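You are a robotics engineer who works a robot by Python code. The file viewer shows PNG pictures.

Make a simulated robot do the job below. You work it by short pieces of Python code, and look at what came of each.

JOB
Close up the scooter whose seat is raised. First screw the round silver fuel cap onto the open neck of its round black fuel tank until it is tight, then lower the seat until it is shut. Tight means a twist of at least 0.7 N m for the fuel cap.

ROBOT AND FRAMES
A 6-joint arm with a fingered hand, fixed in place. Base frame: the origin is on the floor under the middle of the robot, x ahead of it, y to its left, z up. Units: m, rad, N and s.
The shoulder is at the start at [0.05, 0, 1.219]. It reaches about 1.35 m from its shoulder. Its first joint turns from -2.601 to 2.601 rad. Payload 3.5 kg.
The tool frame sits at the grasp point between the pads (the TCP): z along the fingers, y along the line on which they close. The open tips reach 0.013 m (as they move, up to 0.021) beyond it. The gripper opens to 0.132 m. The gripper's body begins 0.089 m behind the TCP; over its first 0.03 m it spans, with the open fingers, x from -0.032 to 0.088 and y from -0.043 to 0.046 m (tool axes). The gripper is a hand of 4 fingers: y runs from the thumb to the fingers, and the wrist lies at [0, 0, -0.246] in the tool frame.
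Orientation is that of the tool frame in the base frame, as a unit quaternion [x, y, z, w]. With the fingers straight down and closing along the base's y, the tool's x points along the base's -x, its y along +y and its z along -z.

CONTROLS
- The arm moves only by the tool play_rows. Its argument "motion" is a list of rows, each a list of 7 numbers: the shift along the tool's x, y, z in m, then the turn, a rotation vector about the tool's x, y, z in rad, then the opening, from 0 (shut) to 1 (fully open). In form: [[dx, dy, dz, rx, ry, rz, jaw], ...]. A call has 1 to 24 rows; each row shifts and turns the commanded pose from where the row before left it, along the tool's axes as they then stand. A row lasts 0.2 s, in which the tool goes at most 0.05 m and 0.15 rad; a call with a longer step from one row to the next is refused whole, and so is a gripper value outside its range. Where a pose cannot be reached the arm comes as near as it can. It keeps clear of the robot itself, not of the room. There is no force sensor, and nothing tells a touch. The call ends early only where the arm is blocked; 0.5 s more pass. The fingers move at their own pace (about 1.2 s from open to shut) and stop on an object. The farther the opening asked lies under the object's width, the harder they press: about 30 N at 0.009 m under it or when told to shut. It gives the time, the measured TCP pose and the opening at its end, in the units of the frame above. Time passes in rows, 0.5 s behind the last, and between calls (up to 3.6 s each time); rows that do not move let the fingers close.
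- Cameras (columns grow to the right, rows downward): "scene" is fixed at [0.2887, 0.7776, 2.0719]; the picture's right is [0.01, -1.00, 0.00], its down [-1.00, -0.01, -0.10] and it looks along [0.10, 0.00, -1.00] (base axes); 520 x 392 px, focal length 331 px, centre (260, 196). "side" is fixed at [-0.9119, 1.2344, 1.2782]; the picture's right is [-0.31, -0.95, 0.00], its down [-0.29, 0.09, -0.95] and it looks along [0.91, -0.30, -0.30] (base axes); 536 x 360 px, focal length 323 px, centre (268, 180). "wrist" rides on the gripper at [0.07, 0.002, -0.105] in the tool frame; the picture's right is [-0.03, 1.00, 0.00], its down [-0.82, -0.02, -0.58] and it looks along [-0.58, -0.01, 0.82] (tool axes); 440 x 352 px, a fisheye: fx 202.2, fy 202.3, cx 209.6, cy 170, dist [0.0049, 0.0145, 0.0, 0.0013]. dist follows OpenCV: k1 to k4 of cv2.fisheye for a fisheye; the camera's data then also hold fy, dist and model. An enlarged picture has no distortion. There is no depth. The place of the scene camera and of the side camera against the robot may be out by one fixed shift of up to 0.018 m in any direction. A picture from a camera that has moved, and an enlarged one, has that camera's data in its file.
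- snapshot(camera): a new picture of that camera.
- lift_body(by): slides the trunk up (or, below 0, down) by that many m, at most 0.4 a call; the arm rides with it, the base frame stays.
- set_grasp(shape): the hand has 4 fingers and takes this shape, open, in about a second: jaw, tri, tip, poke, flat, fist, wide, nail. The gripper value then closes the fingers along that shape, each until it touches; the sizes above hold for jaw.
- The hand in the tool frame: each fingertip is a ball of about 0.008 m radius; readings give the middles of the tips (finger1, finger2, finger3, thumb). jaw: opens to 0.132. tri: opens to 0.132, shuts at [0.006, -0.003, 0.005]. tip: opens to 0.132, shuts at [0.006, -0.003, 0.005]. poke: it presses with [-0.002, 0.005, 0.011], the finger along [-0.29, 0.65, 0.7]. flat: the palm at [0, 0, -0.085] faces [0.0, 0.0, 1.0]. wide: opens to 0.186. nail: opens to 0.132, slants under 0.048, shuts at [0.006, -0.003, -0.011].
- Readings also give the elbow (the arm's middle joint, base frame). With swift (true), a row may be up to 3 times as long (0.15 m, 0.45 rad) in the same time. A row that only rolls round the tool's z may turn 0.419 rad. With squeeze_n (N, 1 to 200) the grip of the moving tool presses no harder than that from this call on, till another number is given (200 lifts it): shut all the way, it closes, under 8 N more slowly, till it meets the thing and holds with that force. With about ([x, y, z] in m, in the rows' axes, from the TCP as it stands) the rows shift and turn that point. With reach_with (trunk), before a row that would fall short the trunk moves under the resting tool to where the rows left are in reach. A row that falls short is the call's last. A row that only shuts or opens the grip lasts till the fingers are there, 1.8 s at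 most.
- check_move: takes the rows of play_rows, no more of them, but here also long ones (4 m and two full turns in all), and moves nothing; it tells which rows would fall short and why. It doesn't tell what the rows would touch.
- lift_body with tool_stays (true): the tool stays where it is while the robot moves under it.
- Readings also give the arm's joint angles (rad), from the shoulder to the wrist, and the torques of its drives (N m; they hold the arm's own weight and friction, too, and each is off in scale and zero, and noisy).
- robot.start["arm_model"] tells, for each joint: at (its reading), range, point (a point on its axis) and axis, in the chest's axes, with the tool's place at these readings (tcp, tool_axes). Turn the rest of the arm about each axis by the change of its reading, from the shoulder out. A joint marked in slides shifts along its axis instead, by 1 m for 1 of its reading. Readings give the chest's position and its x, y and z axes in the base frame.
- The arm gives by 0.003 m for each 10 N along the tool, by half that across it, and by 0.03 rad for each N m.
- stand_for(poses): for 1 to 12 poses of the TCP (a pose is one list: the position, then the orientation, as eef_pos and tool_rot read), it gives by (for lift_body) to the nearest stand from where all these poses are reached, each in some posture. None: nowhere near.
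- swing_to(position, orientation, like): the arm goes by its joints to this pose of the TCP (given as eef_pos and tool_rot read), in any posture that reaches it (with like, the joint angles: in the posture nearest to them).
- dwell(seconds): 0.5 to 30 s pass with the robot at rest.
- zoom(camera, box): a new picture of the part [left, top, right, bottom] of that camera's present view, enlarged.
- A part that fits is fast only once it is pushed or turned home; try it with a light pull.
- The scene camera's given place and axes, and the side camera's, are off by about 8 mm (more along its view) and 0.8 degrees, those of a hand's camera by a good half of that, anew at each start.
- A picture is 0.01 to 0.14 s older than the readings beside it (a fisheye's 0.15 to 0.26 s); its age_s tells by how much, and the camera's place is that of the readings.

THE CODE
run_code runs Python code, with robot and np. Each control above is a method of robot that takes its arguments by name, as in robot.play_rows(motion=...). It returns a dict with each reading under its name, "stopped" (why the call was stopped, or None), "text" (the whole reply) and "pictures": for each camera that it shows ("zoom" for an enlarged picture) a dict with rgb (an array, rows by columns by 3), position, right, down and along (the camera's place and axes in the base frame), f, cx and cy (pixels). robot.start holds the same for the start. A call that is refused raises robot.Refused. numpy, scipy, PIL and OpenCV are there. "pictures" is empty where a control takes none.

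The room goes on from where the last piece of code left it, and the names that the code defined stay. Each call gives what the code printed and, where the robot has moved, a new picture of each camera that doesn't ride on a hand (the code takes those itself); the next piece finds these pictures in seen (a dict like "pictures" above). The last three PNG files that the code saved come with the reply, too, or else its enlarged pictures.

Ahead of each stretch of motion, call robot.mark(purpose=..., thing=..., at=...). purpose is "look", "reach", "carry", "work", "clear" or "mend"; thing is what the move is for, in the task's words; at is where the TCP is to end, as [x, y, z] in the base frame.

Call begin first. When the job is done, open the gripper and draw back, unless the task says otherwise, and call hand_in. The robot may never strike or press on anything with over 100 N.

Request:
begin()

```text
The code runs in /workdir/runs/start0.
time_s: 0.0
eef_pos: [0.9376, 0.22, 0.9729]
tool_rot: [0.0, 1.0, 0.0, 0.0]
width: 0.1317
shape: jaw
fingertips: [[0.018, 0.0734, 0.0051], [-0.0173, 0.0739, 0.0052], [-0.0183, -0.074, 0.0046], [0.0182, -0.0743, 0.0048]]
joint angles: [-0.243, 0.0, 0.19, 0.246, 0.0, -1.571, -1.328]
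joint torques: [-0.05, 0.04, 0.21, 0.33, 0.0, -0.03, 0.01]
elbow: [0.8406, 0.1936, 1.2203]
trunk travel left (down, up): [-0.884, 0.086]
chest position: [-0.0002, 0.0008, 1.2185]
chest axes: [[1.0, 0.0, 0.0], [0.0, 1.0, 0.0], [0.0, 0.0, 1.0]]
at 0 s; pictures: scene, side
```

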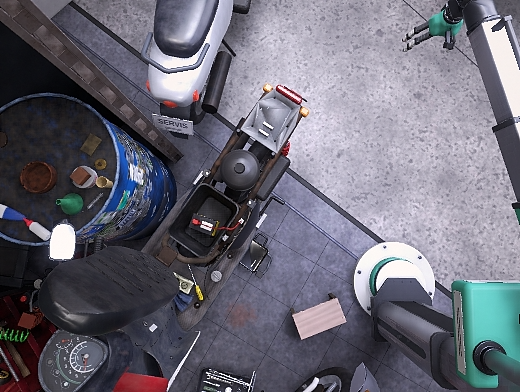

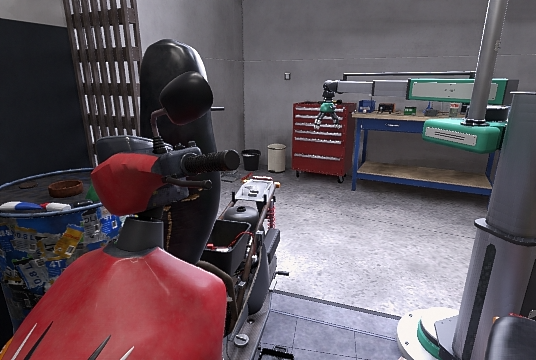

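```python
import json
print({k:v for k,v in robot.start.items() if k not in ('pictures','text')})
for k,p in robot.start['pictures'].items():
    print(k,{a:b for a,b in p.items() if a!='rgb'})
z1=robot.zoom(camera='scene',box=[140,70,330,330])
z2=robot.zoom(camera='scene',box=[170,230,250,310])
z3=robot.zoom(camera='scene',box=[200,130,280,210])
```

```text
{'stopped': None, 'time_s': 0.0, 'eef_pos': [0.9376, 0.22, 0.9729], 'tool_rot': [0.0, 1.0, 0.0, 0.0], 'width': 0.1317, 'shape': 'jaw', 'fingertips': [[0.018, 0.0734, 0.0051], [-0.0173, 0.0739, 0.0052], [-0.0183, -0.074, 0.0046], [0.0182, -0.0743, 0.0048]], 'joint angles': [-0.243, 0.0, 0.19, 0.246, 0.0, -1.571, -1.328], 'joint torques': [-0.05, 0.04, 0.21, 0.33, 0.0, -0.03, 0.01], 'elbow': [0.8406, 0.1936, 1.2203], 'trunk travel left (down, up)': [-0.884, 0.086], 'chest position': [-0.0002, 0.0008, 1.2185], 'chest axes': [[1.0, 0.0, 0.0], [0.0, 1.0, 0.0], [0.0, 0.0, 1.0]], 'arm_model': {'at': [-0.2433, 0.0, 0.18972, 0.24539, 0.0, -1.5708, -1.3275], 'range': [[-2.56563, 2.56563], [0.0, 0.0], [0.0, 0.31416], [0.0, 0.31416], [-2.86234, 2.86234], [-2.00713, 2.00713], [-3.00197, 3.00197]], 'point': [[0.05, 0.0, -0.11], [0.05, 0.0, 0.0], [0.5836, 0.1325, 0.0], [0.8413, 0.1964, 0.0], [0.8413, 0.1964, 0.0], [0.9383, 0.2205, 0.0], [0.9383, 0.2205, -0.065]], 'axis': [[0.0, 0.0, -1.0], [0.0, 0.0, 0.0], [0.9705, 0.2409, 0.0], [0.9705, 0.2409, 0.0], [0.9705, 0.2409, 0.0], [0.2409, -0.9705, 0.0], [0.0, -0.0001, -1.0]], 'slides': [False, False, True, True, False, False, False], 'tcp': [0.9383, 0.2205, -0.2464], 'tool_axes': [[-1.0, 0.0, 0.0], [0.0, 1.0, -0.0001], [0.0, -0.0001, -1.0]]}}
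scene {'position': array([0.2887, 0.7776, 2.0719]), 'right': array([ 0.0091, -1.    ,  0.    ]), 'down': array([-0.9951, -0.0091, -0.0989]), 'along': array([ 9.890e-02,  9.000e-04, -9.951e-01]), 'f': 331.4, 'cx': 260.0, 'cy': 196.0, 'age_s': 0.096}
wrist {'position': array([0.8693, 0.2229, 1.077 ]), 'right': array([ 2.500e-02,  9.997e-01, -6.000e-04]), 'down': array([ 0.8156, -0.0201,  0.5783]), 'along': array([ 0.5781, -0.015 , -0.8158]), 'f': 202.2, 'cx': 209.6, 'cy': 170.0, 'fy': 202.3, 'dist': array([0.0049, 0.0145, 0.    , 0.0013]), 'model': 'fisheye', 'age_s': 0.233}
side {'position': array([-0.9119,  1.2344,  1.2782]), 'right': array([-0.3097, -0.9508,  0.    ]), 'down': array([-0.2863,  0.0932, -0.9536]), 'along': array([ 0.9067, -0.2953, -0.3011]), 'f': 323.3, 'cx': 268.0, 'cy': 180.0, 'age_s': 0.082}
at 0 s; pictures: 002_zoom.png, 003_zoom.png, 004_zoom.png
```

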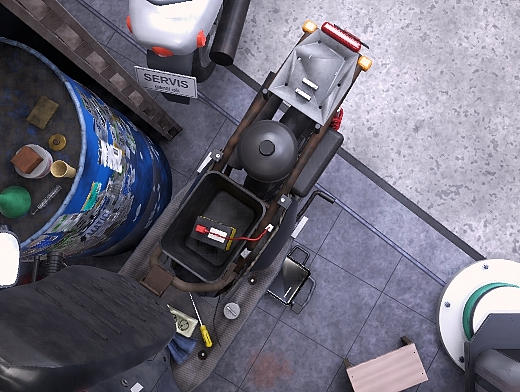

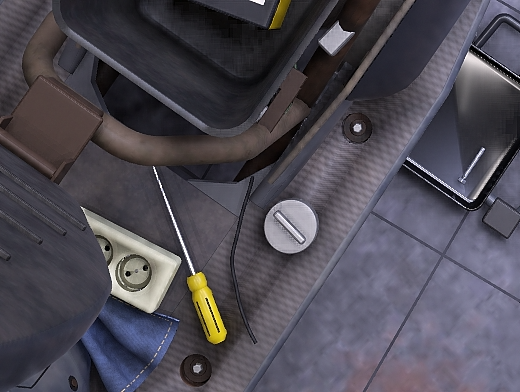

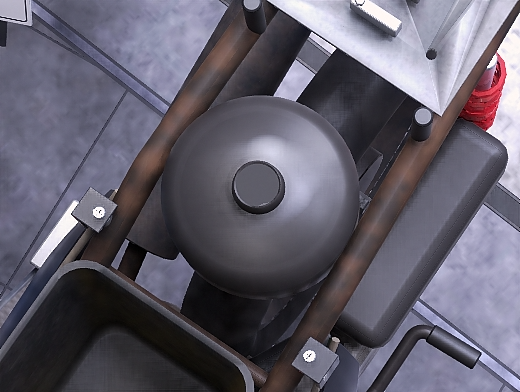

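```python
s1=robot.zoom(camera='side',box=[200,160,320,360])
s2=robot.zoom(camera='side',box=[212,310,272,360])
s3=robot.zoom(camera='side',box=[212,185,272,235])
for z in (z1,z2,z3,s1,s2,s3):
    p=z['pictures']['zoom']; print({a:b for a,b in p.items() if a!='rgb'}, p['rgb'].shape)
```

```text
{'position': array([0.2887, 0.7776, 2.0719]), 'right': array([ 0.0091, -1.    ,  0.    ]), 'down': array([-0.9951, -0.0091, -0.0989]), 'along': array([ 9.890e-02,  9.000e-04, -9.951e-01]), 'f': 499.7, 'cx': 297.7, 'cy': 190.0, 'age_s': 0.096} (392, 520, 3)
{'position': array([0.2887, 0.7776, 2.0719]), 'right': array([ 0.0091, -1.    ,  0.    ]), 'down': array([-0.9951, -0.0091, -0.0989]), 'along': array([ 9.890e-02,  9.000e-04, -9.951e-01]), 'f': 1624.1, 'cx': 505.0, 'cy': -166.6, 'age_s': 0.096} (392, 520, 3)
{'position': array([0.2887, 0.7776, 2.0719]), 'right': array([ 0.0091, -1.    ,  0.    ]), 'down': array([-0.9951, -0.0091, -0.0989]), 'along': array([ 9.890e-02,  9.000e-04, -9.951e-01]), 'f': 1624.1, 'cx': 358.0, 'cy': 323.4, 'age_s': 0.096} (392, 520, 3)
{'position': array([-0.9119,  1.2344,  1.2782]), 'right': array([-0.3097, -0.9508,  0.    ]), 'down': array([-0.2863,  0.0932, -0.9536]), 'along': array([ 0.9067, -0.2953, -0.3011]), 'f': 581.9, 'cx': 282.4, 'cy': 36.0, 'age_s': 0.082} (360, 536, 3)
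{'position': array([-0.9119,  1.2344,  1.2782]), 'right': array([-0.3097, -0.9508,  0.    ]), 'down': array([-0.2863,  0.0932, -0.9536]), 'along': array([ 0.9067, -0.2953, -0.3011]), 'f': 2327.7, 'cx': 455.2, 'cy': -936.0, 'age_s': 0.082} (360, 536, 3)
{'position': array([-0.9119,  1.2344,  1.2782]), 'right': array([-0.3097, -0.9508,  0.    ]), 'down': array([-0.2863,  0.0932, -0.9536]), 'along': array([ 0.9067, -0.2953, -0.3011]), 'f': 2327.7, 'cx': 455.2, 'cy': -36.0, 'age_s': 0.082} (360, 536, 3)
at 0 s; pictures: 005_zoom.png, 006_zoom.png, 007_zoom.png
```

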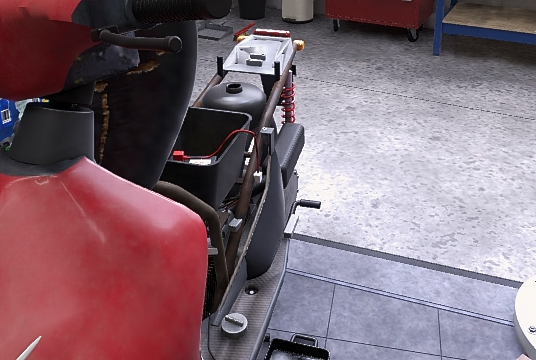

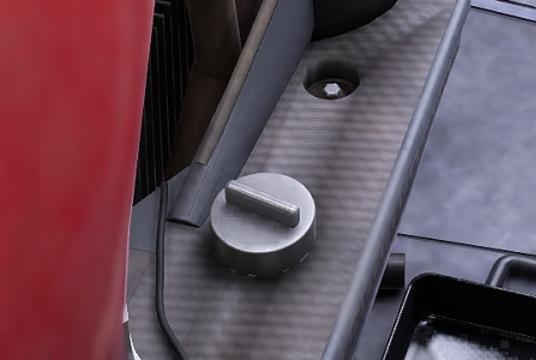

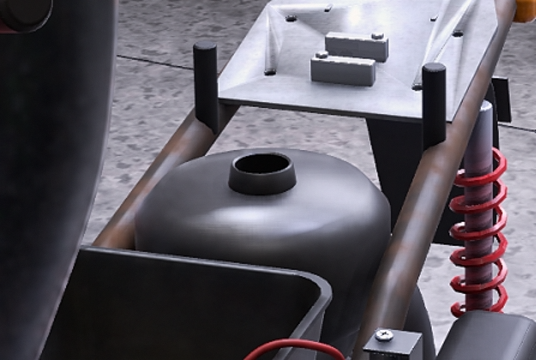

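```python
from PIL import Image
from scipy.spatial.transform import Rotation as R
import cv2
def P(z): return z['pictures']['zoom']
def ray(p,u,v):
    if p.get('model')=='fisheye':
        K=np.array([[p['f'],0,p['cx']],[0,p['fy'],p['cy']],[0,0,1.]])
        x,y=cv2.fisheye.undistortPoints(np.array([[[u,v]]],float),K,np.array(p['dist'],float))[0,0]
    else:
        x=(u-p['cx'])/p['f']; y=(v-p['cy'])/p.get('fy',p['f'])
    d=np.array(p['along'])+x*np.array(p['right'])+y*np.array(p['down'])
    return np.array(p['position'],float),d/np.linalg.norm(d)
def tri(*obs):
    A=np.zeros((3,3));b=np.zeros(3);rs=[ray(*o) for o in obs]
    for o,d in rs:
        M=np.eye(3)-np.outer(d,d);A+=M;b+=M@o
    X=np.linalg.solve(A,b)
    return X,[float(np.linalg.norm(np.cross(X-o,d))) for o,d in rs]
def atz(p,u,v,z):
    o,d=ray(p,u,v);return o+d*(z-o[2])/d[2]
def proj(p,X):
    X=np.atleast_2d(X)-np.array(p['position'])
    c=np.stack([X@np.array(p['right']),X@np.array(p['down']),X@np.array(p['along'])],1)
    if p.get('model')=='fisheye':
        r=np.hypot(c[:,0],c[:,1]);th=np.arctan2(r,c[:,2]);k=p['dist']
        td=th*(1+k[0]*th**2+k[1]*th**4+k[2]*th**6+k[3]*th**8)
        return np.stack([p['cx']+p['f']*td*c[:,0]/r,p['cy']+p['fy']*td*c[:,1]/r],1)
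    return np.stack([p['cx']+p['f']*c[:,0]/c[:,2],p['cy']+p.get('fy',p['f'])*c[:,1]/c[:,2]],1)
np.set_printoptions(precision=4,suppress=True)
print('cap rib top',tri((P(z2),289.5,227),(P(s2),263,198)))
print('cap rib a',tri((P(z2),276,213),(P(s2),228,185)))
print('cap rib b',tri((P(z2),303,241),(P(s2),297,210)))
print('neck',tri((P(z3),256.5,184),(P(s3),263,162)))
print('bolt',tri((P(z2),357,128),(P(s2),332,89)))
print('post R',tri((P(z3),423,117),(P(s3),434,66)))
print('post L',tri((P(z3),251,4),(P(s3),205,46)))
print('bolt tab',tri((P(z3),309,356),(P(s3),384,335)))
s4=robot.zoom(camera='side',box=[100,20,300,280])
z4=robot.zoom(camera='scene',box=[20,200,220,392])
z5=robot.zoom(camera='scene',box=[0,100,260,392])
```

```text
cap rib top (array([0.0493, 1.0131, 0.3451]), [0.0133188784781263, 0.013318878478126815])
cap rib a (array([0.0635, 1.028 , 0.3451]), [0.013823120124377253, 0.01382312012437719])
cap rib b (array([0.0352, 0.9984, 0.3458]), [0.013202968763110482, 0.013202968763110822])
neck (array([0.5561, 0.8828, 0.6571]), [0.013646396464781264, 0.013646396464781455])
bolt (array([0.1498, 0.9481, 0.3131]), [0.014214907837302164, 0.014214907837301791])
post R (array([0.6102, 0.7389, 0.694 ]), [0.015320847128474821, 0.01532084712847494])
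post L (array([0.7089, 0.8888, 0.6915]), [0.014627707916391841, 0.014627707916391588])
bolt tab (array([0.4103, 0.8375, 0.587 ]), [0.014567961089680847, 0.014567961089680809])
at 0 s; pictures: 008_zoom.png, 009_zoom.png, 010_zoom.png
```

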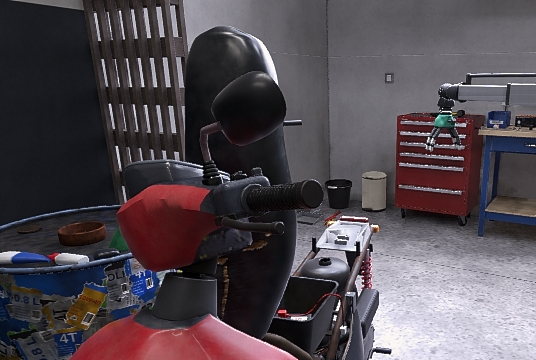

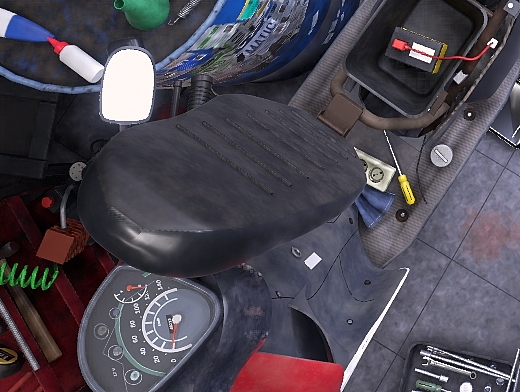

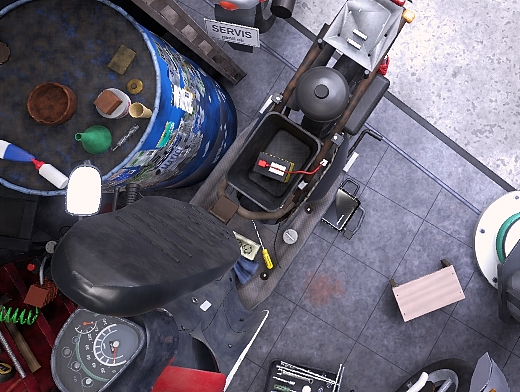

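```python
h1=robot.zoom(camera='scene',box=[390,0,480,68])
h2=robot.zoom(camera='side',box=[290,75,370,135])
w0=robot.snapshot(camera='wrist')
st=robot.start
Rt=R.from_quat(st['tool_rot']).as_matrix()
tips=np.array(st['eef_pos'])+np.array(st['fingertips'])@Rt.T
print(tips)
print(proj(P(h1),tips));print(proj(P(h2),tips))
def save(p,name,s=1,pts=None):
    im=np.ascontiguousarray(p['rgb']).astype(np.uint8)
    im=cv2.resize(im,None,fx=s,fy=s,interpolation=cv2.INTER_CUBIC)
    if pts is not None:
        for u,v in proj(p,pts):
            cv2.circle(im,(int(round((u+.5)*s-.5)),int(round((v+.5)*s-.5))),3,(255,0,0),-1)
    Image.fromarray(im).save(name)
save(P(h1),'a.png',2,tips);save(P(h2),'b.png',2,tips);save(w0['pictures']['wrist'],'c.png',2,tips)
```

```text
[[0.9196 0.2934 0.9678]
 [0.9549 0.2939 0.9677]
 [0.9559 0.146  0.9683]
 [0.9194 0.1457 0.9681]]
[[ 57.7571 283.3959]
 [ 54.9759 228.3669]
 [298.2853 228.3563]
 [301.3109 285.5591]]
[[208.634  328.2728]
 [193.0813 323.5694]
 [315.9271 316.5502]
 [333.4261 321.4939]]
at 0 s; pictures: a.png, b.png, c.png
```

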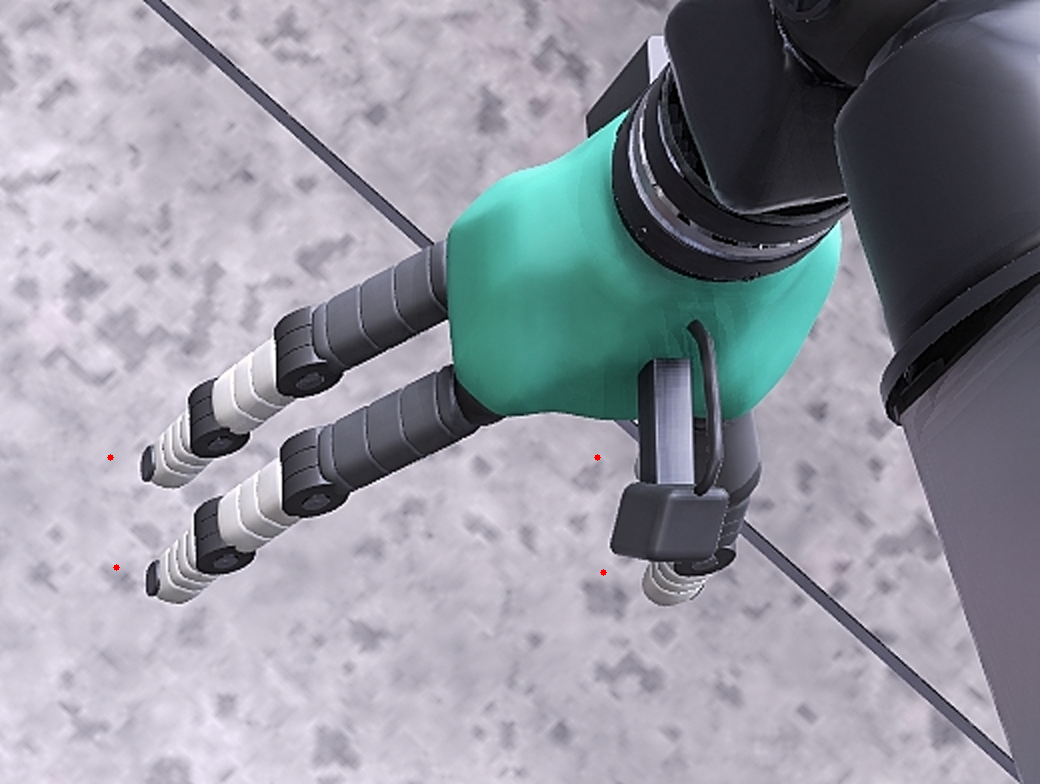

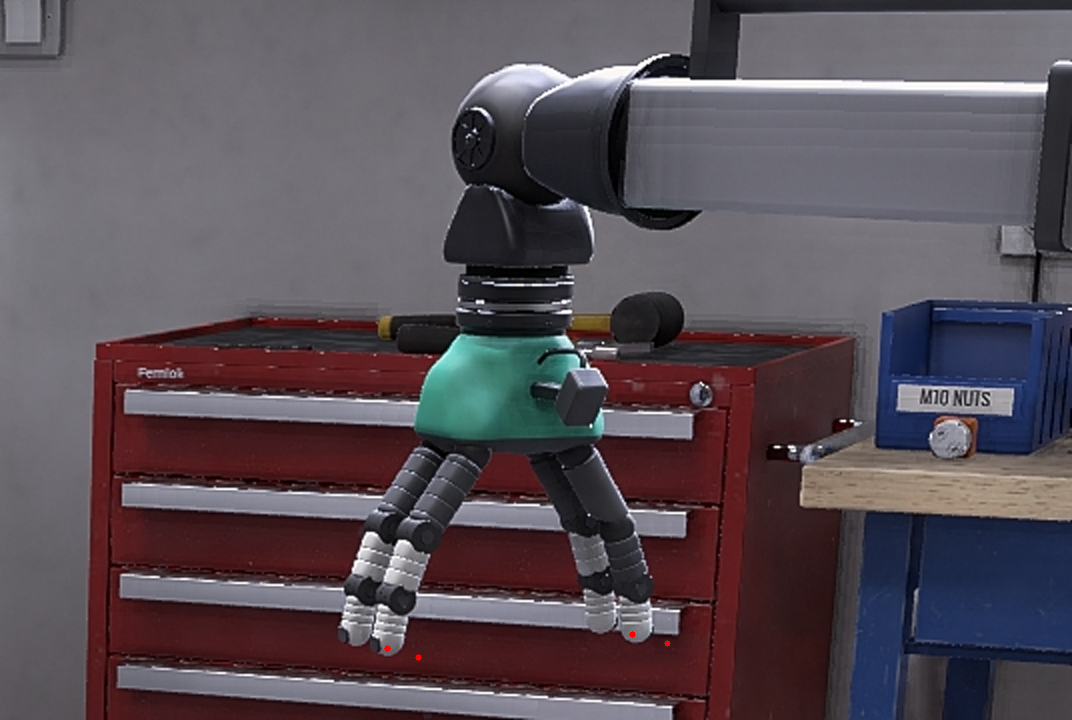

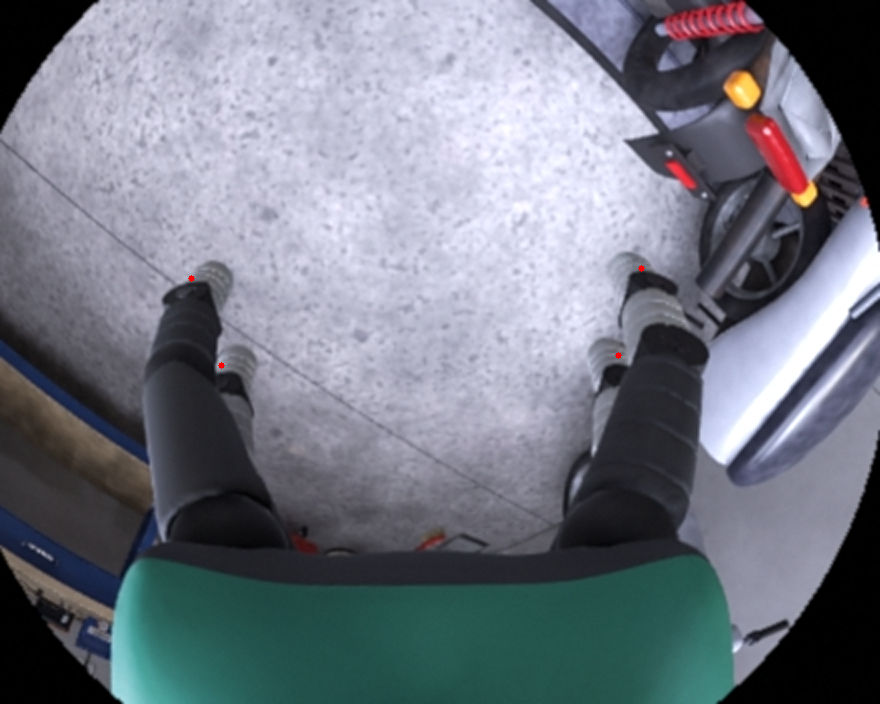

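```python
b1=robot.zoom(camera='scene',box=[340,230,450,330])
b2=robot.zoom(camera='side',box=[385,290,490,360])
t1=robot.zoom(camera='scene',box=[235,75,325,155])
t2=robot.zoom(camera='side',box=[225,165,295,215])
def cat(ps,name,s=1):
    ims=[cv2.resize(np.ascontiguousarray(p['rgb']).astype(np.uint8),None,fx=s,fy=s,interpolation=cv2.INTER_CUBIC) for p in ps]
    H=max(i.shape[0] for i in ims)
    Image.fromarray(np.hstack([np.pad(i,((0,H-i.shape[0]),(0,0),(0,0))) for i in ims])).save(name)
cat([P(b1),P(b2)],'a.png');save(P(t1),'b.png',2);save(P(t2),'c.png',2)
```

```text
at 0 s; pictures: a.png, b.png, c.png
```

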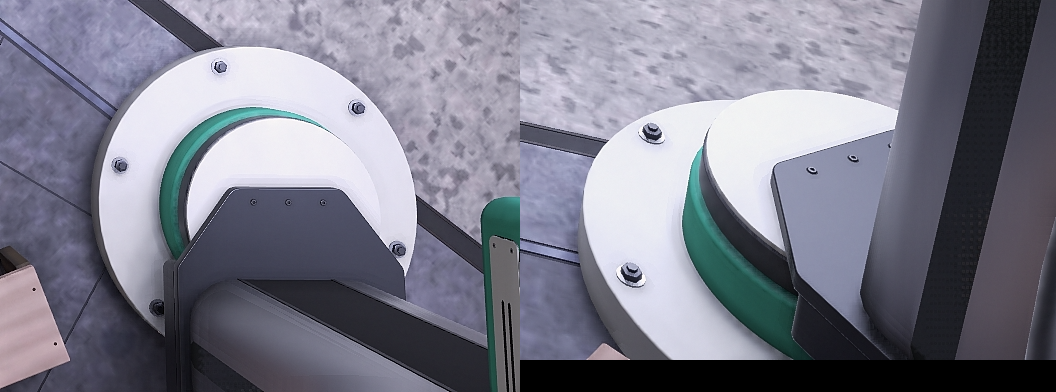

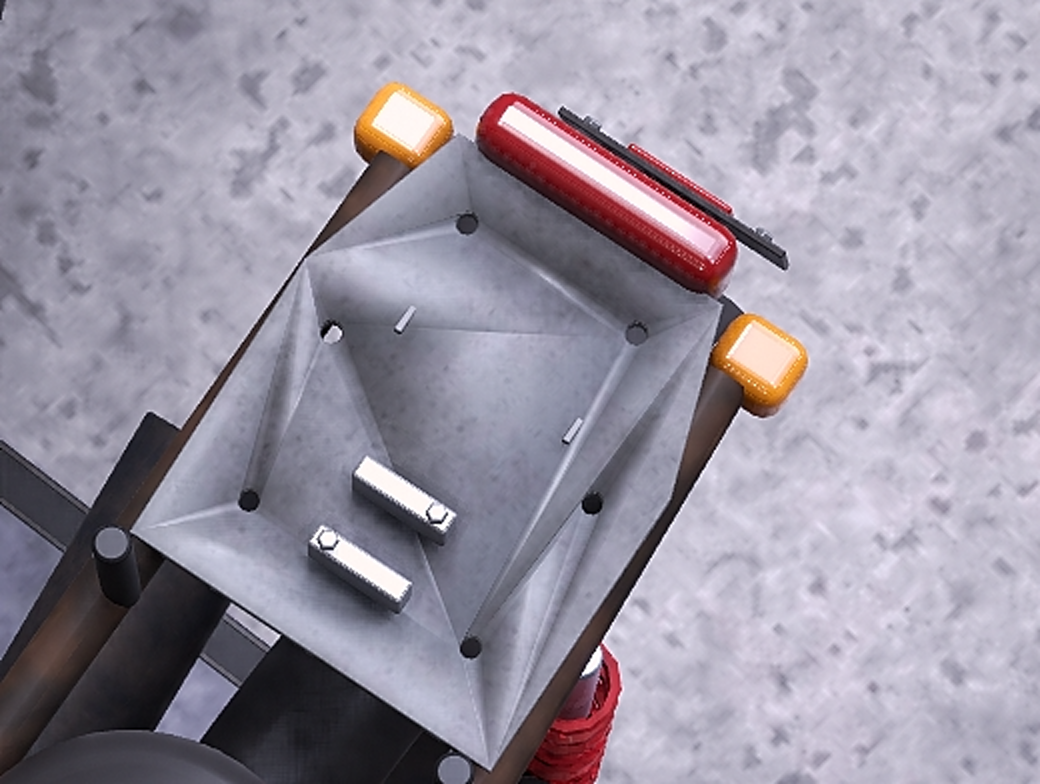

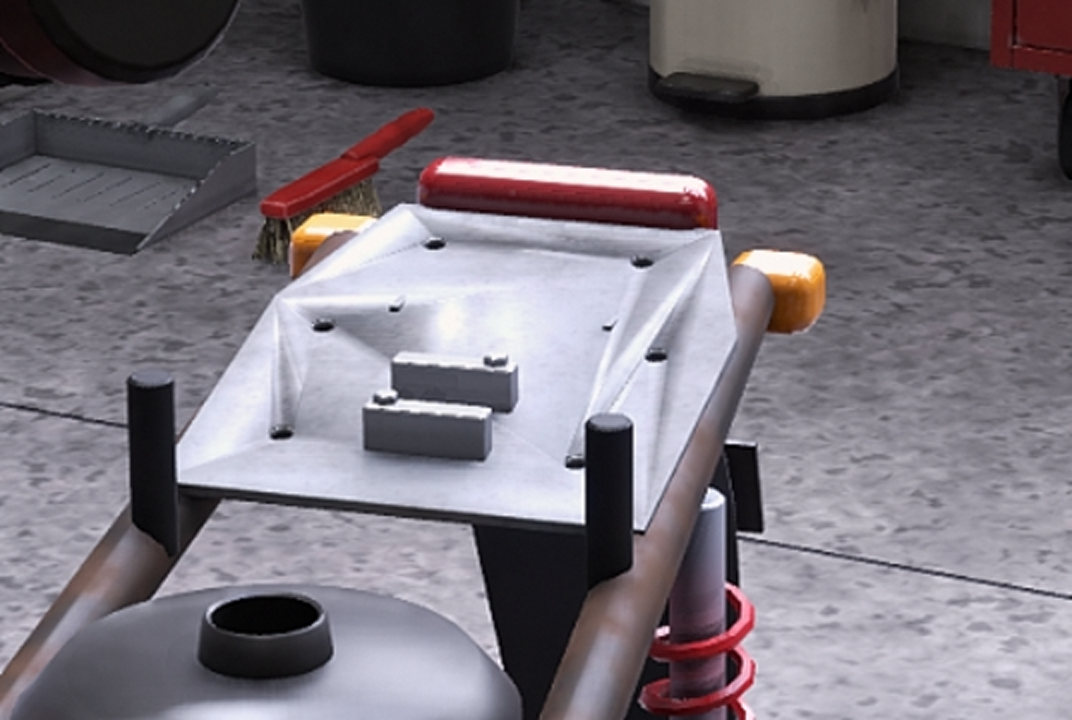

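```python
from scipy.optimize import least_squares
def corr(p,c):
    q=dict(p);A=np.array([p['right'],p['down'],p['along']],float).T
    U,_,Vt=np.linalg.svd(A);A=U@Vt
    q['position']=np.array(p['position'])+A@c[:3]
    B=A@R.from_rotvec(c[3:]).as_matrix()
    q['right'],q['down'],q['along']=B[:,0],B[:,1],B[:,2]
    return q
def h(u,v,s=2): return ((u+.5)/s-.5,(v+.5)/s-.5)
OBS=[] # (cam, pic, name, u, v, sigma px)
KN={}
def ob(cam,p,n,uv,s=1.5): OBS.append((cam,p,n,uv[0],uv[1],s))
for n,a,b in [('hA',(467,223),(435,243)),('hB',(637,333),(642,261)),('hC',(331,332),(323,325)),('hD',(592,503),(657,354)),('hE',(249,499),(282,433)),('hF',(471,647),(575,461)),('bo1',(327,538),(385,396)),('bo2',(436,513),(496,357)),('postL',(113,543),(150,378)),('postR',(455,769),(609,422))]:
    ob('scene',P(t1),n,h(*a));ob('side',P(t2),n,h(*b))
for n,a,b in [('fb1',(220,66),(133,128)),('fb2',(120,164),(112,270)),('sc1',(253,202),(292,170)),('sc2',(288,202),(333,158))]:
    ob('scene',P(b1),n,a);ob('side',P(b2),n,b)
for n,za,a,zb,b in [('rib',z2,(289.5,227),s2,(263,198)),('neck',z3,(256.5,184),s3,(263,162)),('bolt',z2,(357,128),s2,(332,89)),('tab',z3,(309,356),s3,(384,335))]:
    ob('scene',P(za),n,a);ob('side',P(zb),n,b)
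for i in range(4): KN['t%d'%i]=tips[i]
for n,a in [('t0',(174,582)),('t1',(168,466)),('t3',(671,583))]: ob('scene',P(h1),n,h(*a),3)
for n,a in [('t0',(391,638)),('t1',(356,629)),('t2',(601,617)),('t3',(636,625))]: ob('side',P(h2),n,h(*a),2)
W0=w0['pictures']['wrist']
for n,a in [('t0',(628,272)),('t1',(606,357)),('t2',(238,363)),('t3',(212,282))]: ob('wrist',W0,n,h(*a),2)
EXTRA=[lambda X:[X['sc2'][1]/0.002]]
CAMS=['scene','side','wrist']
C={k:np.zeros(6) for k in CAMS}
def ba(verbose=True):
    global C,XP
    names=sorted({o[2] for o in OBS if o[2] not in KN})
    x0=[C[k] for k in CAMS]
    for n in names:
        x0.append(tri(*[(corr(o[1],C[o[0]]),o[3],o[4]) for o in OBS if o[2]==n])[0])
    x0=np.concatenate(x0)
    def un(x):
        c={k:x[6*i:6*i+6] for i,k in enumerate(CAMS)}
        X=dict(KN);X.update({n:x[18+3*i:21+3*i] for i,n in enumerate(names)});return c,X
    def res(x):
        c,X=un(x);r=[];cache={}
        for cam,p,n,u,v,s in OBS:
            if id(p) not in cache: cache[id(p)]=corr(p,c[cam])
            r+=list((proj(cache[id(p)],X[n])[0]-[u,v])/s)
        for k in CAMS:
            sg=[.011,.011,.014,.01,.01,.01] if k!='wrist' else [.004,.004,.006,.007,.007,.007]
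            r+=list(c[k]/sg)
        for e in EXTRA: r+=list(e(X))
        return np.array(r)
    s=least_squares(res,x0,loss='soft_l1',f_scale=2,x_scale=0.01)
    C,XP=un(s.x);r=res(s.x)
    if verbose:
        for k in CAMS: print(k,C[k])
        for i,o in enumerate(OBS):
            if np.hypot(*r[2*i:2*i+2])>1.5: print('  res',o[0],o[2],r[2*i:2*i+2]*o[5])
        for n in names: print(n,XP[n])
ba()
cs=lambda z:corr(P(z),C['scene']); cd=lambda z:corr(P(z),C['side'])
fb=np.array([atz(cs(b1),u,v,XP['fb1'][2]) for u,v in [(220,66),(358,107),(120,164),(398,248),(157,307)]])
print(fb,(fb[1]+fb[4])/2,(fb[2]+fb[3])/2)
```

```text
scene [-0.0028 -0.0021  0.0091  0.0053 -0.0089 -0.0007]
side [-0.0006 -0.0005 -0.0014 -0.0047  0.0075  0.0024]
wrist [-0.0012  0.     -0.0113  0.0004 -0.0008 -0.0014]
bo1 [0.7268 0.796  0.6625]
bo2 [0.7362 0.7482 0.67  ]
bolt [0.157  0.9529 0.3003]
fb1 [0.2032 0.0517 0.0592]
fb2 [0.0549 0.2062 0.0581]
hA [0.8668 0.7355 0.6751]
hB [0.8172 0.6606 0.6749]
hC [0.8221 0.7956 0.6602]
hD [0.7443 0.6789 0.6607]
hE [0.7505 0.8315 0.643 ]
hF [0.6834 0.7321 0.6435]
neck [0.5624 0.8845 0.6489]
postL [0.7174 0.8897 0.6837]
postR [0.6182 0.7397 0.6833]
rib [0.0565 1.0183 0.3327]
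sc1 [0.0171 0.0492 0.1615]
sc2 [ 0.0175 -0.0004  0.1612]
tab [0.4167 0.84   0.5775]
[[ 0.2038  0.0527  0.0592]
 [ 0.1447 -0.1539  0.0592]
 [ 0.0556  0.2074  0.0592]
 [-0.0631 -0.2054  0.0592]
 [-0.1535  0.1566  0.0592]] [-0.0044  0.0013  0.0592] [-0.0037  0.001   0.0592]
at 0 s; pictures: none, as the robot has not moved
```

```python
c1=robot.zoom(camera='scene',box=[196,260,236,292])
c2=robot.zoom(camera='side',box=[222,326,262,354])
n1=robot.zoom(camera='scene',box=[220,152,260,184])
n2=robot.zoom(camera='side',box=[222,196,262,224])
cat([P(c1),P(c2)],'a.png');cat([P(n1),P(n2)],'b.png')
e1=robot.zoom(camera='scene',box=[130,215,250,325])
e2=robot.zoom(camera='side',box=[170,220,290,360])
cat([P(e1),P(e2)],'c.png',1.5)
```

```text
at 0 s; pictures: a.png, b.png, c.png
```

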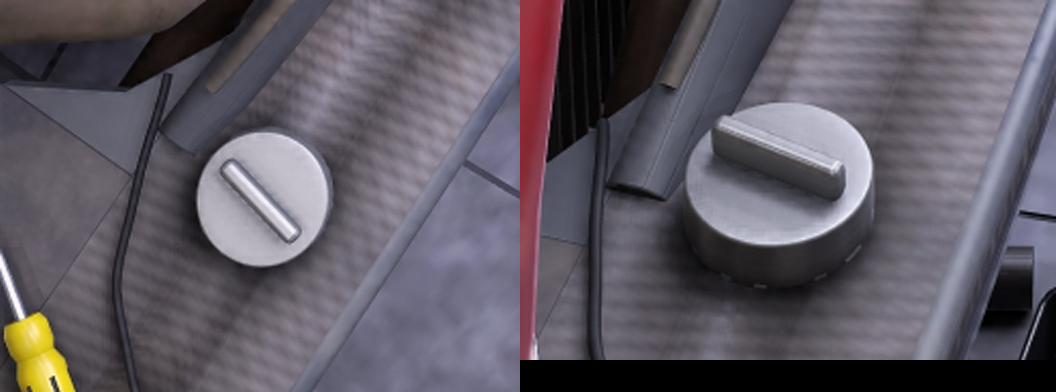

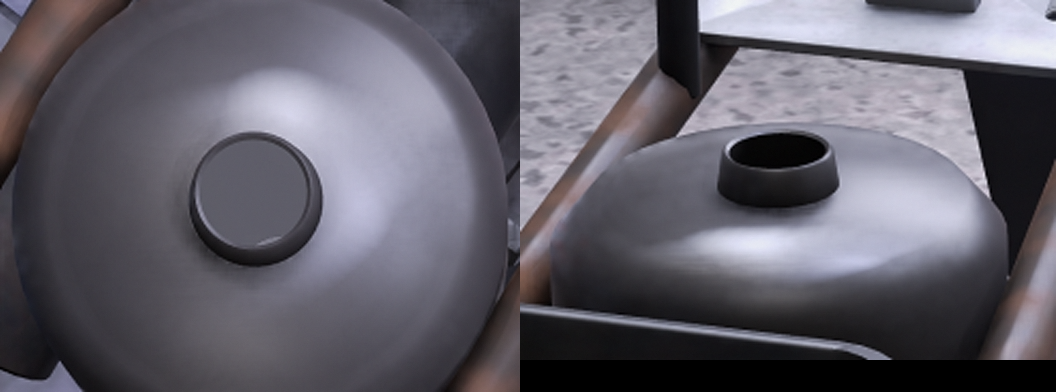

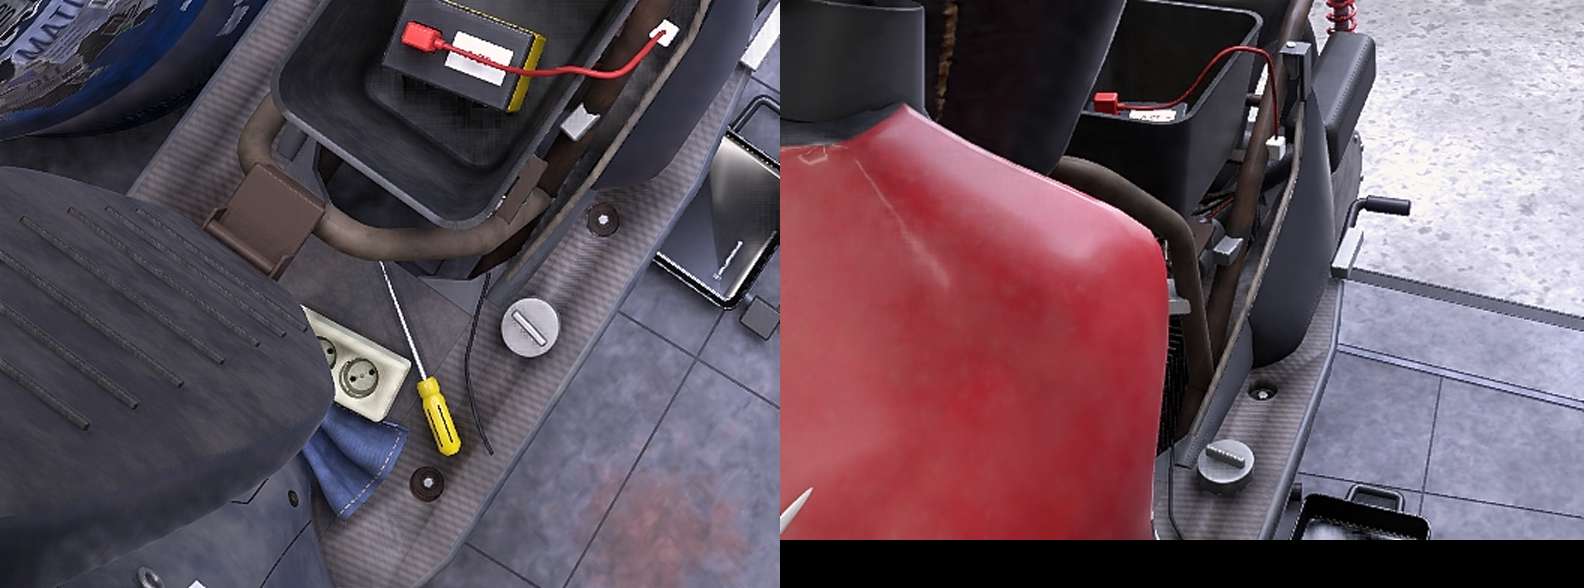

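```python
def T2(za,a,zb,b,n=''):
    X,e=tri((cs(za),*a),(cd(zb),*b));print(n,X,round(e[0],4));return X
capc=T2(c1,(262.5,199.5),c2,(258,174),'cap disc centre')
ra=T2(c1,(226,164),c2,(198,121),'rib a');rb=T2(c1,(294,238),c2,(319,166),'rib b')
for z,cc,r in ((c1,cs,66.5),(c2,cd,92)):
    p=cc(z);print('radius',r/p['f']*((capc-p['position'])@p['along']))
T2(c1,(160,131),c2,(88,186),'cover end a');T2(c1,(192,154),c2,(145,199),'cover end b')
T2(c1,(212,88),c2,(148,85),'trim end')
T2(c1,(168,74),c2,(82,120),'cable')
neck=T2(n1,(252.5,190.5),n2,(258,150.5),'neck top')
for z,cc,r in ((n1,cs,59),(n1,cs,67),(n2,cd,54),(n2,cd,61)):
    p=cc(z);print('radius',r/p['f']*((neck-p['position'])@p['along']))
T2(n1,(256,198),n2,(258,186),'neck base')
def circ(c,r,n=48): 
    a=np.linspace(0,2*np.pi,n,endpoint=False);return np.array(c)+r*np.stack([np.cos(a),np.sin(a),0*a],1)
def draw(p,pts,s=1,col=(255,0,0),im=None,rad=1):
    if im is None: im=cv2.resize(np.ascontiguousarray(p['rgb']).astype(np.uint8),None,fx=s,fy=s,interpolation=cv2.INTER_CUBIC)
    for u,v in proj(p,pts):
        if abs(u)<1e4 and abs(v)<1e4: cv2.circle(im,(int(round((u+.5)*s-.5)),int(round((v+.5)*s-.5))),rad,col,-1)
    return im
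def hs(ims,name):
    H=max(i.shape[0] for i in ims)
    Image.fromarray(np.hstack([np.pad(i,((0,H-i.shape[0]),(0,0),(0,0))) for i in ims])).save(name)
pts=np.vstack([circ(capc,.0288),circ(capc-[0,0,.02],.0295)])
hs([draw(cs(c1),pts,1.5),draw(cd(c2),pts,1.5)],'a.png')
pts=np.vstack([circ(neck,.0205),circ(neck-[0,0,.015],.0235)])
hs([draw(cs(n1),pts,1.5),draw(cd(n2),pts,1.5)],'b.png')
T2(e1,h(581,120,1.5),e2,h(1229-780,243,1.5),'clip')
T2(e1,h(662,32,1.5),e2,h(1276-780,143,1.5),'plug')
T2(e1,h(452,222,1.5),e2,h(1178-780,125,1.5),'box corner')
fw=np.cross(XP['postL']-XP['postR'],[0,0,-1.]);fw/=np.linalg.norm(fw);print(fw)
for a,b in (('hA','hB'),('hC','hD'),('hE','hF'),('postL','postR')):
    d=XP[a]-XP[b];print(np.degrees(np.arctan2(d[1],d[0])),(XP[a]+XP[b])/2)
```

```text
cap disc centre [0.0557 1.0188 0.324 ] 0.0001
rib a [0.0714 1.0331 0.3337] 0.0001
rib b [0.0416 1.0037 0.3352] 0.0001
radius 0.027962605576277347
radius 0.02726248050130653
cover end a [0.0817 1.0651 0.3098] 0.0001
cover end b [0.0721 1.0505 0.3094] 0.0006
trim end [0.1014 1.0417 0.3228] 0.0004
cable [0.1058 1.0619 0.3118] 0.0001
neck top [0.5628 0.8847 0.6476] 0.0004
radius 0.02088020151006449
radius 0.023711415274141036
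radius 0.021192768105178193
radius 0.023939978785479075
neck base [0.5631 0.8848 0.6324] 0.0001
clip [0.257  0.9624 0.4274] 0.0003
plug [0.3362 0.8843 0.4946] 0.0009
box corner [0.1783 1.0349 0.6353] 0.0058
[-0.8343  0.5513  0.    ]
56.48471373585805 [0.842  0.6981 0.675 ]
56.31242686375315 [0.7832 0.7372 0.6604]
55.965256437178816 [0.717  0.7818 0.6433]
56.54093547184854 [0.6678 0.8147 0.6835]
at 0 s; pictures: a.png, b.png
```

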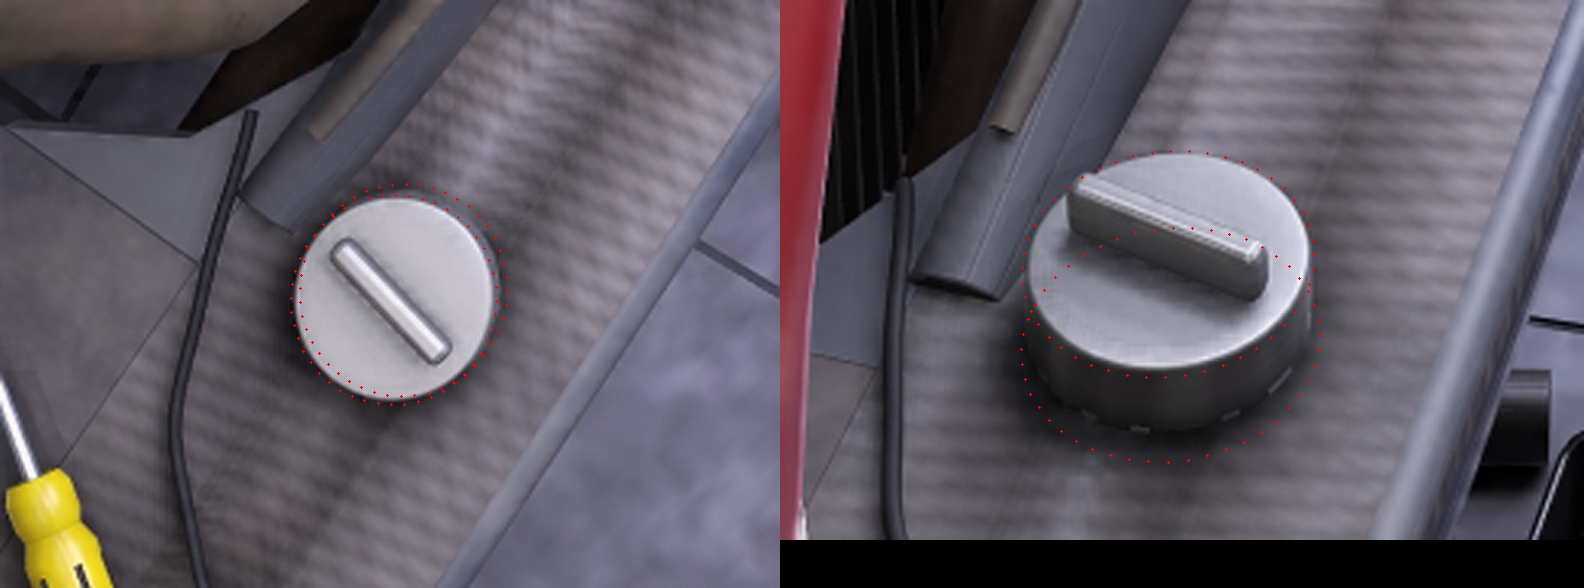

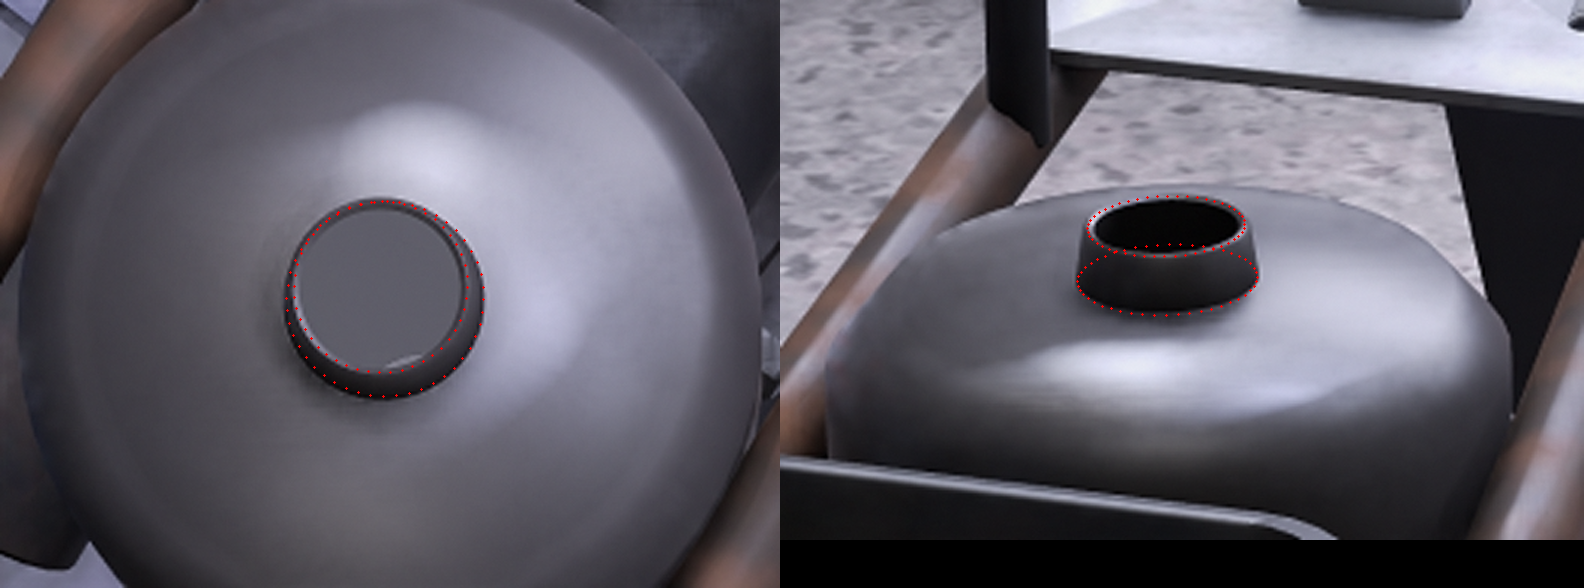

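```python
def Rdown(head):
    a=np.radians(head);x=np.array([np.cos(a),np.sin(a),0]);z=np.array([0,0,-1.]);return np.stack([x,np.cross(z,x),z],1)
def rows_from(p0,R0,poses):
    rows=[];p=np.array(p0,float);Rm=np.array(R0)
    for q,Q,j in poses:
        d=Rm.T@(np.array(q)-p);rv=R.from_matrix(Rm.T@Q).as_rotvec()
        rows.append([*map(float,d),*map(float,rv),float(j)]);p=np.array(q,float);Rm=Q
    return rows
p0=np.array(st['eef_pos']);R0=Rt
for dz in (-0.03,-0.1,-0.3):
    print(dz,robot.check_move(motion=rows_from(p0,R0,[(p0+[0,0,dz],R0,1)]))['text'])
print(robot.check_move(motion=rows_from(p0,R0,[([.5,.62,.9],Rdown(210),1),([.04,.99,.6],Rdown(236.5),1),([.056,1.019,.33],Rdown(236.5),1)]))['text'])
q=R.from_matrix(Rdown(236.5)).as_quat()
print(robot.stand_for(poses=[[.056,1.019,.33,*map(float,q)]])['text'])
print(robot.stand_for(poses=[[.056,1.019,.33,*map(float,q)],[.056,1.019,.45,*map(float,q)]])['text'])
```

```text
-0.03 would fall short: row 1 (row 1: the arm can't take that pose from this posture; short by 0.03 m and 0.0 rad; no clear posture reaches the last pose from here; with reach_with the robot looks for a place from which the rows are in reach)
fingertips at the last pose, as now bent (base frame): [[0.92, 0.295, 0.938], [0.956, 0.295, 0.938], [0.956, 0.147, 0.938], [0.92, 0.147, 0.938]]
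-0.1 would fall short: row 1 (row 1: the arm can't take that pose from this posture; short by 0.099 m and 0.0 rad; the last pose is in reach with the trunk moved by -0.1 m; with reach_with the robot looks for a place from which the rows are in reach)
fingertips at the last pose, as now bent (base frame): [[0.92, 0.295, 0.868], [0.956, 0.295, 0.868], [0.956, 0.147, 0.868], [0.92, 0.147, 0.868]]
-0.3 would fall short: row 1 (row 1: the arm can't take that pose from this posture; short by 0.299 m and 0.0 rad; the last pose is in reach with the trunk moved by -0.3 m; with reach_with the robot looks for a place from which the rows are in reach)
fingertips at the last pose, as now bent (base frame): [[0.92, 0.294, 0.668], [0.956, 0.294, 0.668], [0.956, 0.146, 0.668], [0.92, 0.146, 0.668]]
would fall short: row 1, 2, 3 (row 1: the arm can't take that pose from this posture; short by 0.585 m and 0.524 rad; no clear posture reaches the last pose from here; with reach_with the robot looks for a place from which the rows are in reach)
fingertips at the last pose, as now bent (base frame): [[-0.015, 1.045, 0.325], [0.005, 1.075, 0.325], [0.128, 0.994, 0.325], [0.108, 0.964, 0.325]]
by: None
by: None
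at 0 s; pictures: scene, side
```

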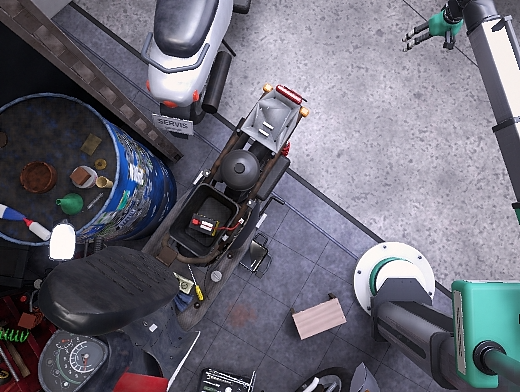

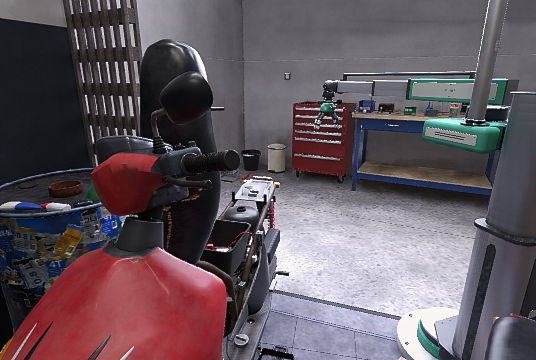

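```python
for z in (.973,.873,.673,.573,.373,.33,.323,.273):
    print(z,robot.stand_for(poses=[[.056,1.019,z,*map(float,q)]])['text'])
print(robot.check_move(motion=rows_from(p0,R0,[([.5,.62,p0[2]],Rdown(210),1),([.04,.99,p0[2]],Rdown(236.5),1)]))['text'])
for dz in (-0.002,-0.005,-0.01,-0.02):
    print(dz,robot.check_move(motion=rows_from(p0,R0,[(p0+[0,0,dz],R0,1)]))['text'])
```

```text
0.973 by: 0.0
0.873 by: -0.1
0.673 by: -0.3
0.573 by: -0.4
0.373 by: -0.6
0.33 by: None
0.323 by: None
0.273 by: -0.7
would fall short: row 2 (row 2: the arm can't take that pose from this posture; short by 0.419 m and 0.332 rad; another posture of the arm reaches the last pose; with reach_with the robot looks for a place from which the rows are in reach)
fingertips at the last pose, as now bent (base frame): [[-0.031, 1.016, 0.968], [-0.011, 1.046, 0.968], [0.112, 0.965, 0.968], [0.092, 0.935, 0.968]]
-0.002 every row is in reach
fingertips at the last pose, as now bent (base frame): [[0.92, 0.295, 0.966], [0.956, 0.295, 0.966], [0.956, 0.147, 0.966], [0.92, 0.147, 0.966]]
-0.005 would fall short: row 1 (row 1: the arm can't take that pose from this posture; short by 0.005 m and 0.0 rad; no clear posture reaches the last pose from here; with reach_with the robot looks for a place from which the rows are in reach)
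fingertips at the last pose, as now bent (base frame): [[0.92, 0.295, 0.963], [0.956, 0.295, 0.963], [0.956, 0.147, 0.963], [0.92, 0.147, 0.963]]
-0.01 would fall short: row 1 (row 1: the arm can't take that pose from this posture; short by 0.01 m and 0.0 rad; no clear posture reaches the last pose from here; with reach_with the robot looks for a place from which the rows are in reach)
fingertips at the last pose, as now bent (base frame): [[0.92, 0.295, 0.958], [0.956, 0.295, 0.958], [0.956, 0.147, 0.958], [0.92, 0.147, 0.958]]
-0.02 would fall short: row 1 (row 1: the arm can't take that pose from this posture; short by 0.02 m and 0.0 rad; no clear posture reaches the last pose from here; with reach_with the robot looks for a place from which the rows are in reach)
fingertips at the last pose, as now bent (base frame): [[0.92, 0.295, 0.948], [0.956, 0.295, 0.948], [0.956, 0.147, 0.948], [0.92, 0.147, 0.948]]
at 0 s; pictures: scene, side
```

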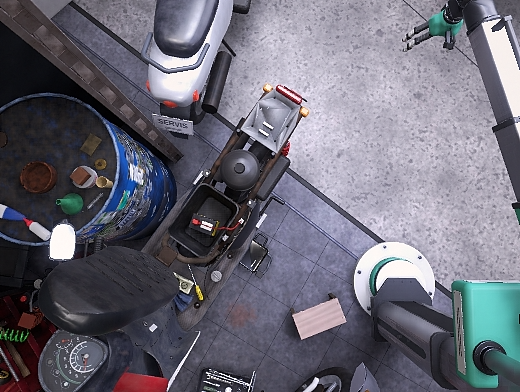

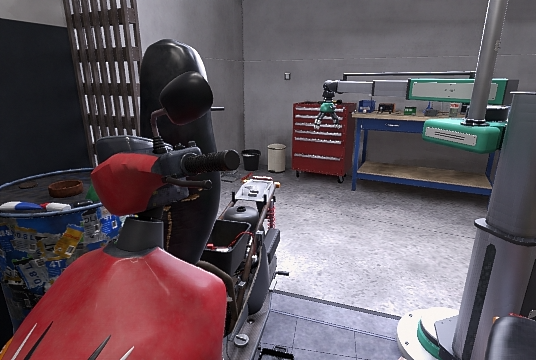

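```python
def line(pa,ha,pb,hb,n,ja=1,jb=1):
    return [(np.array(pa)+(np.array(pb)-pa)*t,Rdown(ha+(hb-ha)*t),ja+(jb-ja)*t) for t in np.arange(1,n+1)/n]
ps=line(p0,180,[.04,.99,p0[2]],236.5,24)
print(robot.check_move(motion=rows_from(p0,R0,ps))['text'])
def pol(az,r,z): return np.array([.05+r*np.cos(np.radians(az)),r*np.sin(np.radians(az)),z])
ps=[(pol(13.9+76*t,.915+.08*t,p0[2]),Rdown(180+56.5*t),1) for t in np.arange(1,25)/24]
print(robot.check_move(motion=rows_from(p0,R0,ps))['text'])
print(robot.check_move(motion=rows_from(p0,R0,[([.04,.99,p0[2]],Rdown(236.5),1)]))['text'])
r1=robot.zoom(camera='side',box=[290,0,536,240]);r2=robot.zoom(camera='scene',box=[330,180,520,392])
```

```text
would fall short: row 16 (row 16: the arm can't take that pose from this posture; short by 0.026 m and 0.017 rad; another posture of the arm reaches the last pose; with reach_with the robot looks for a place from which the rows are in reach)
fingertips at the last pose, as now bent (base frame): [[-0.03, 1.017, 0.968], [-0.01, 1.047, 0.968], [0.113, 0.965, 0.968], [0.093, 0.935, 0.968]]
every row is in reach
fingertips at the last pose, as now bent (base frame): [[-0.019, 1.022, 0.968], [0.001, 1.052, 0.968], [0.124, 0.97, 0.968], [0.105, 0.94, 0.968]]
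would fall short: row 1 (row 1: the arm can't take that pose from this posture; short by 0.42 m and 0.349 rad; another posture of the arm reaches the last pose; with reach_with the robot looks for a place from which the rows are in reach)
fingertips at the last pose, as now bent (base frame): [[-0.031, 1.016, 0.968], [-0.011, 1.046, 0.968], [0.112, 0.965, 0.968], [0.092, 0.935, 0.968]]
at 0 s; pictures: scene, side, 048_zoom.png, 049_zoom.png
```

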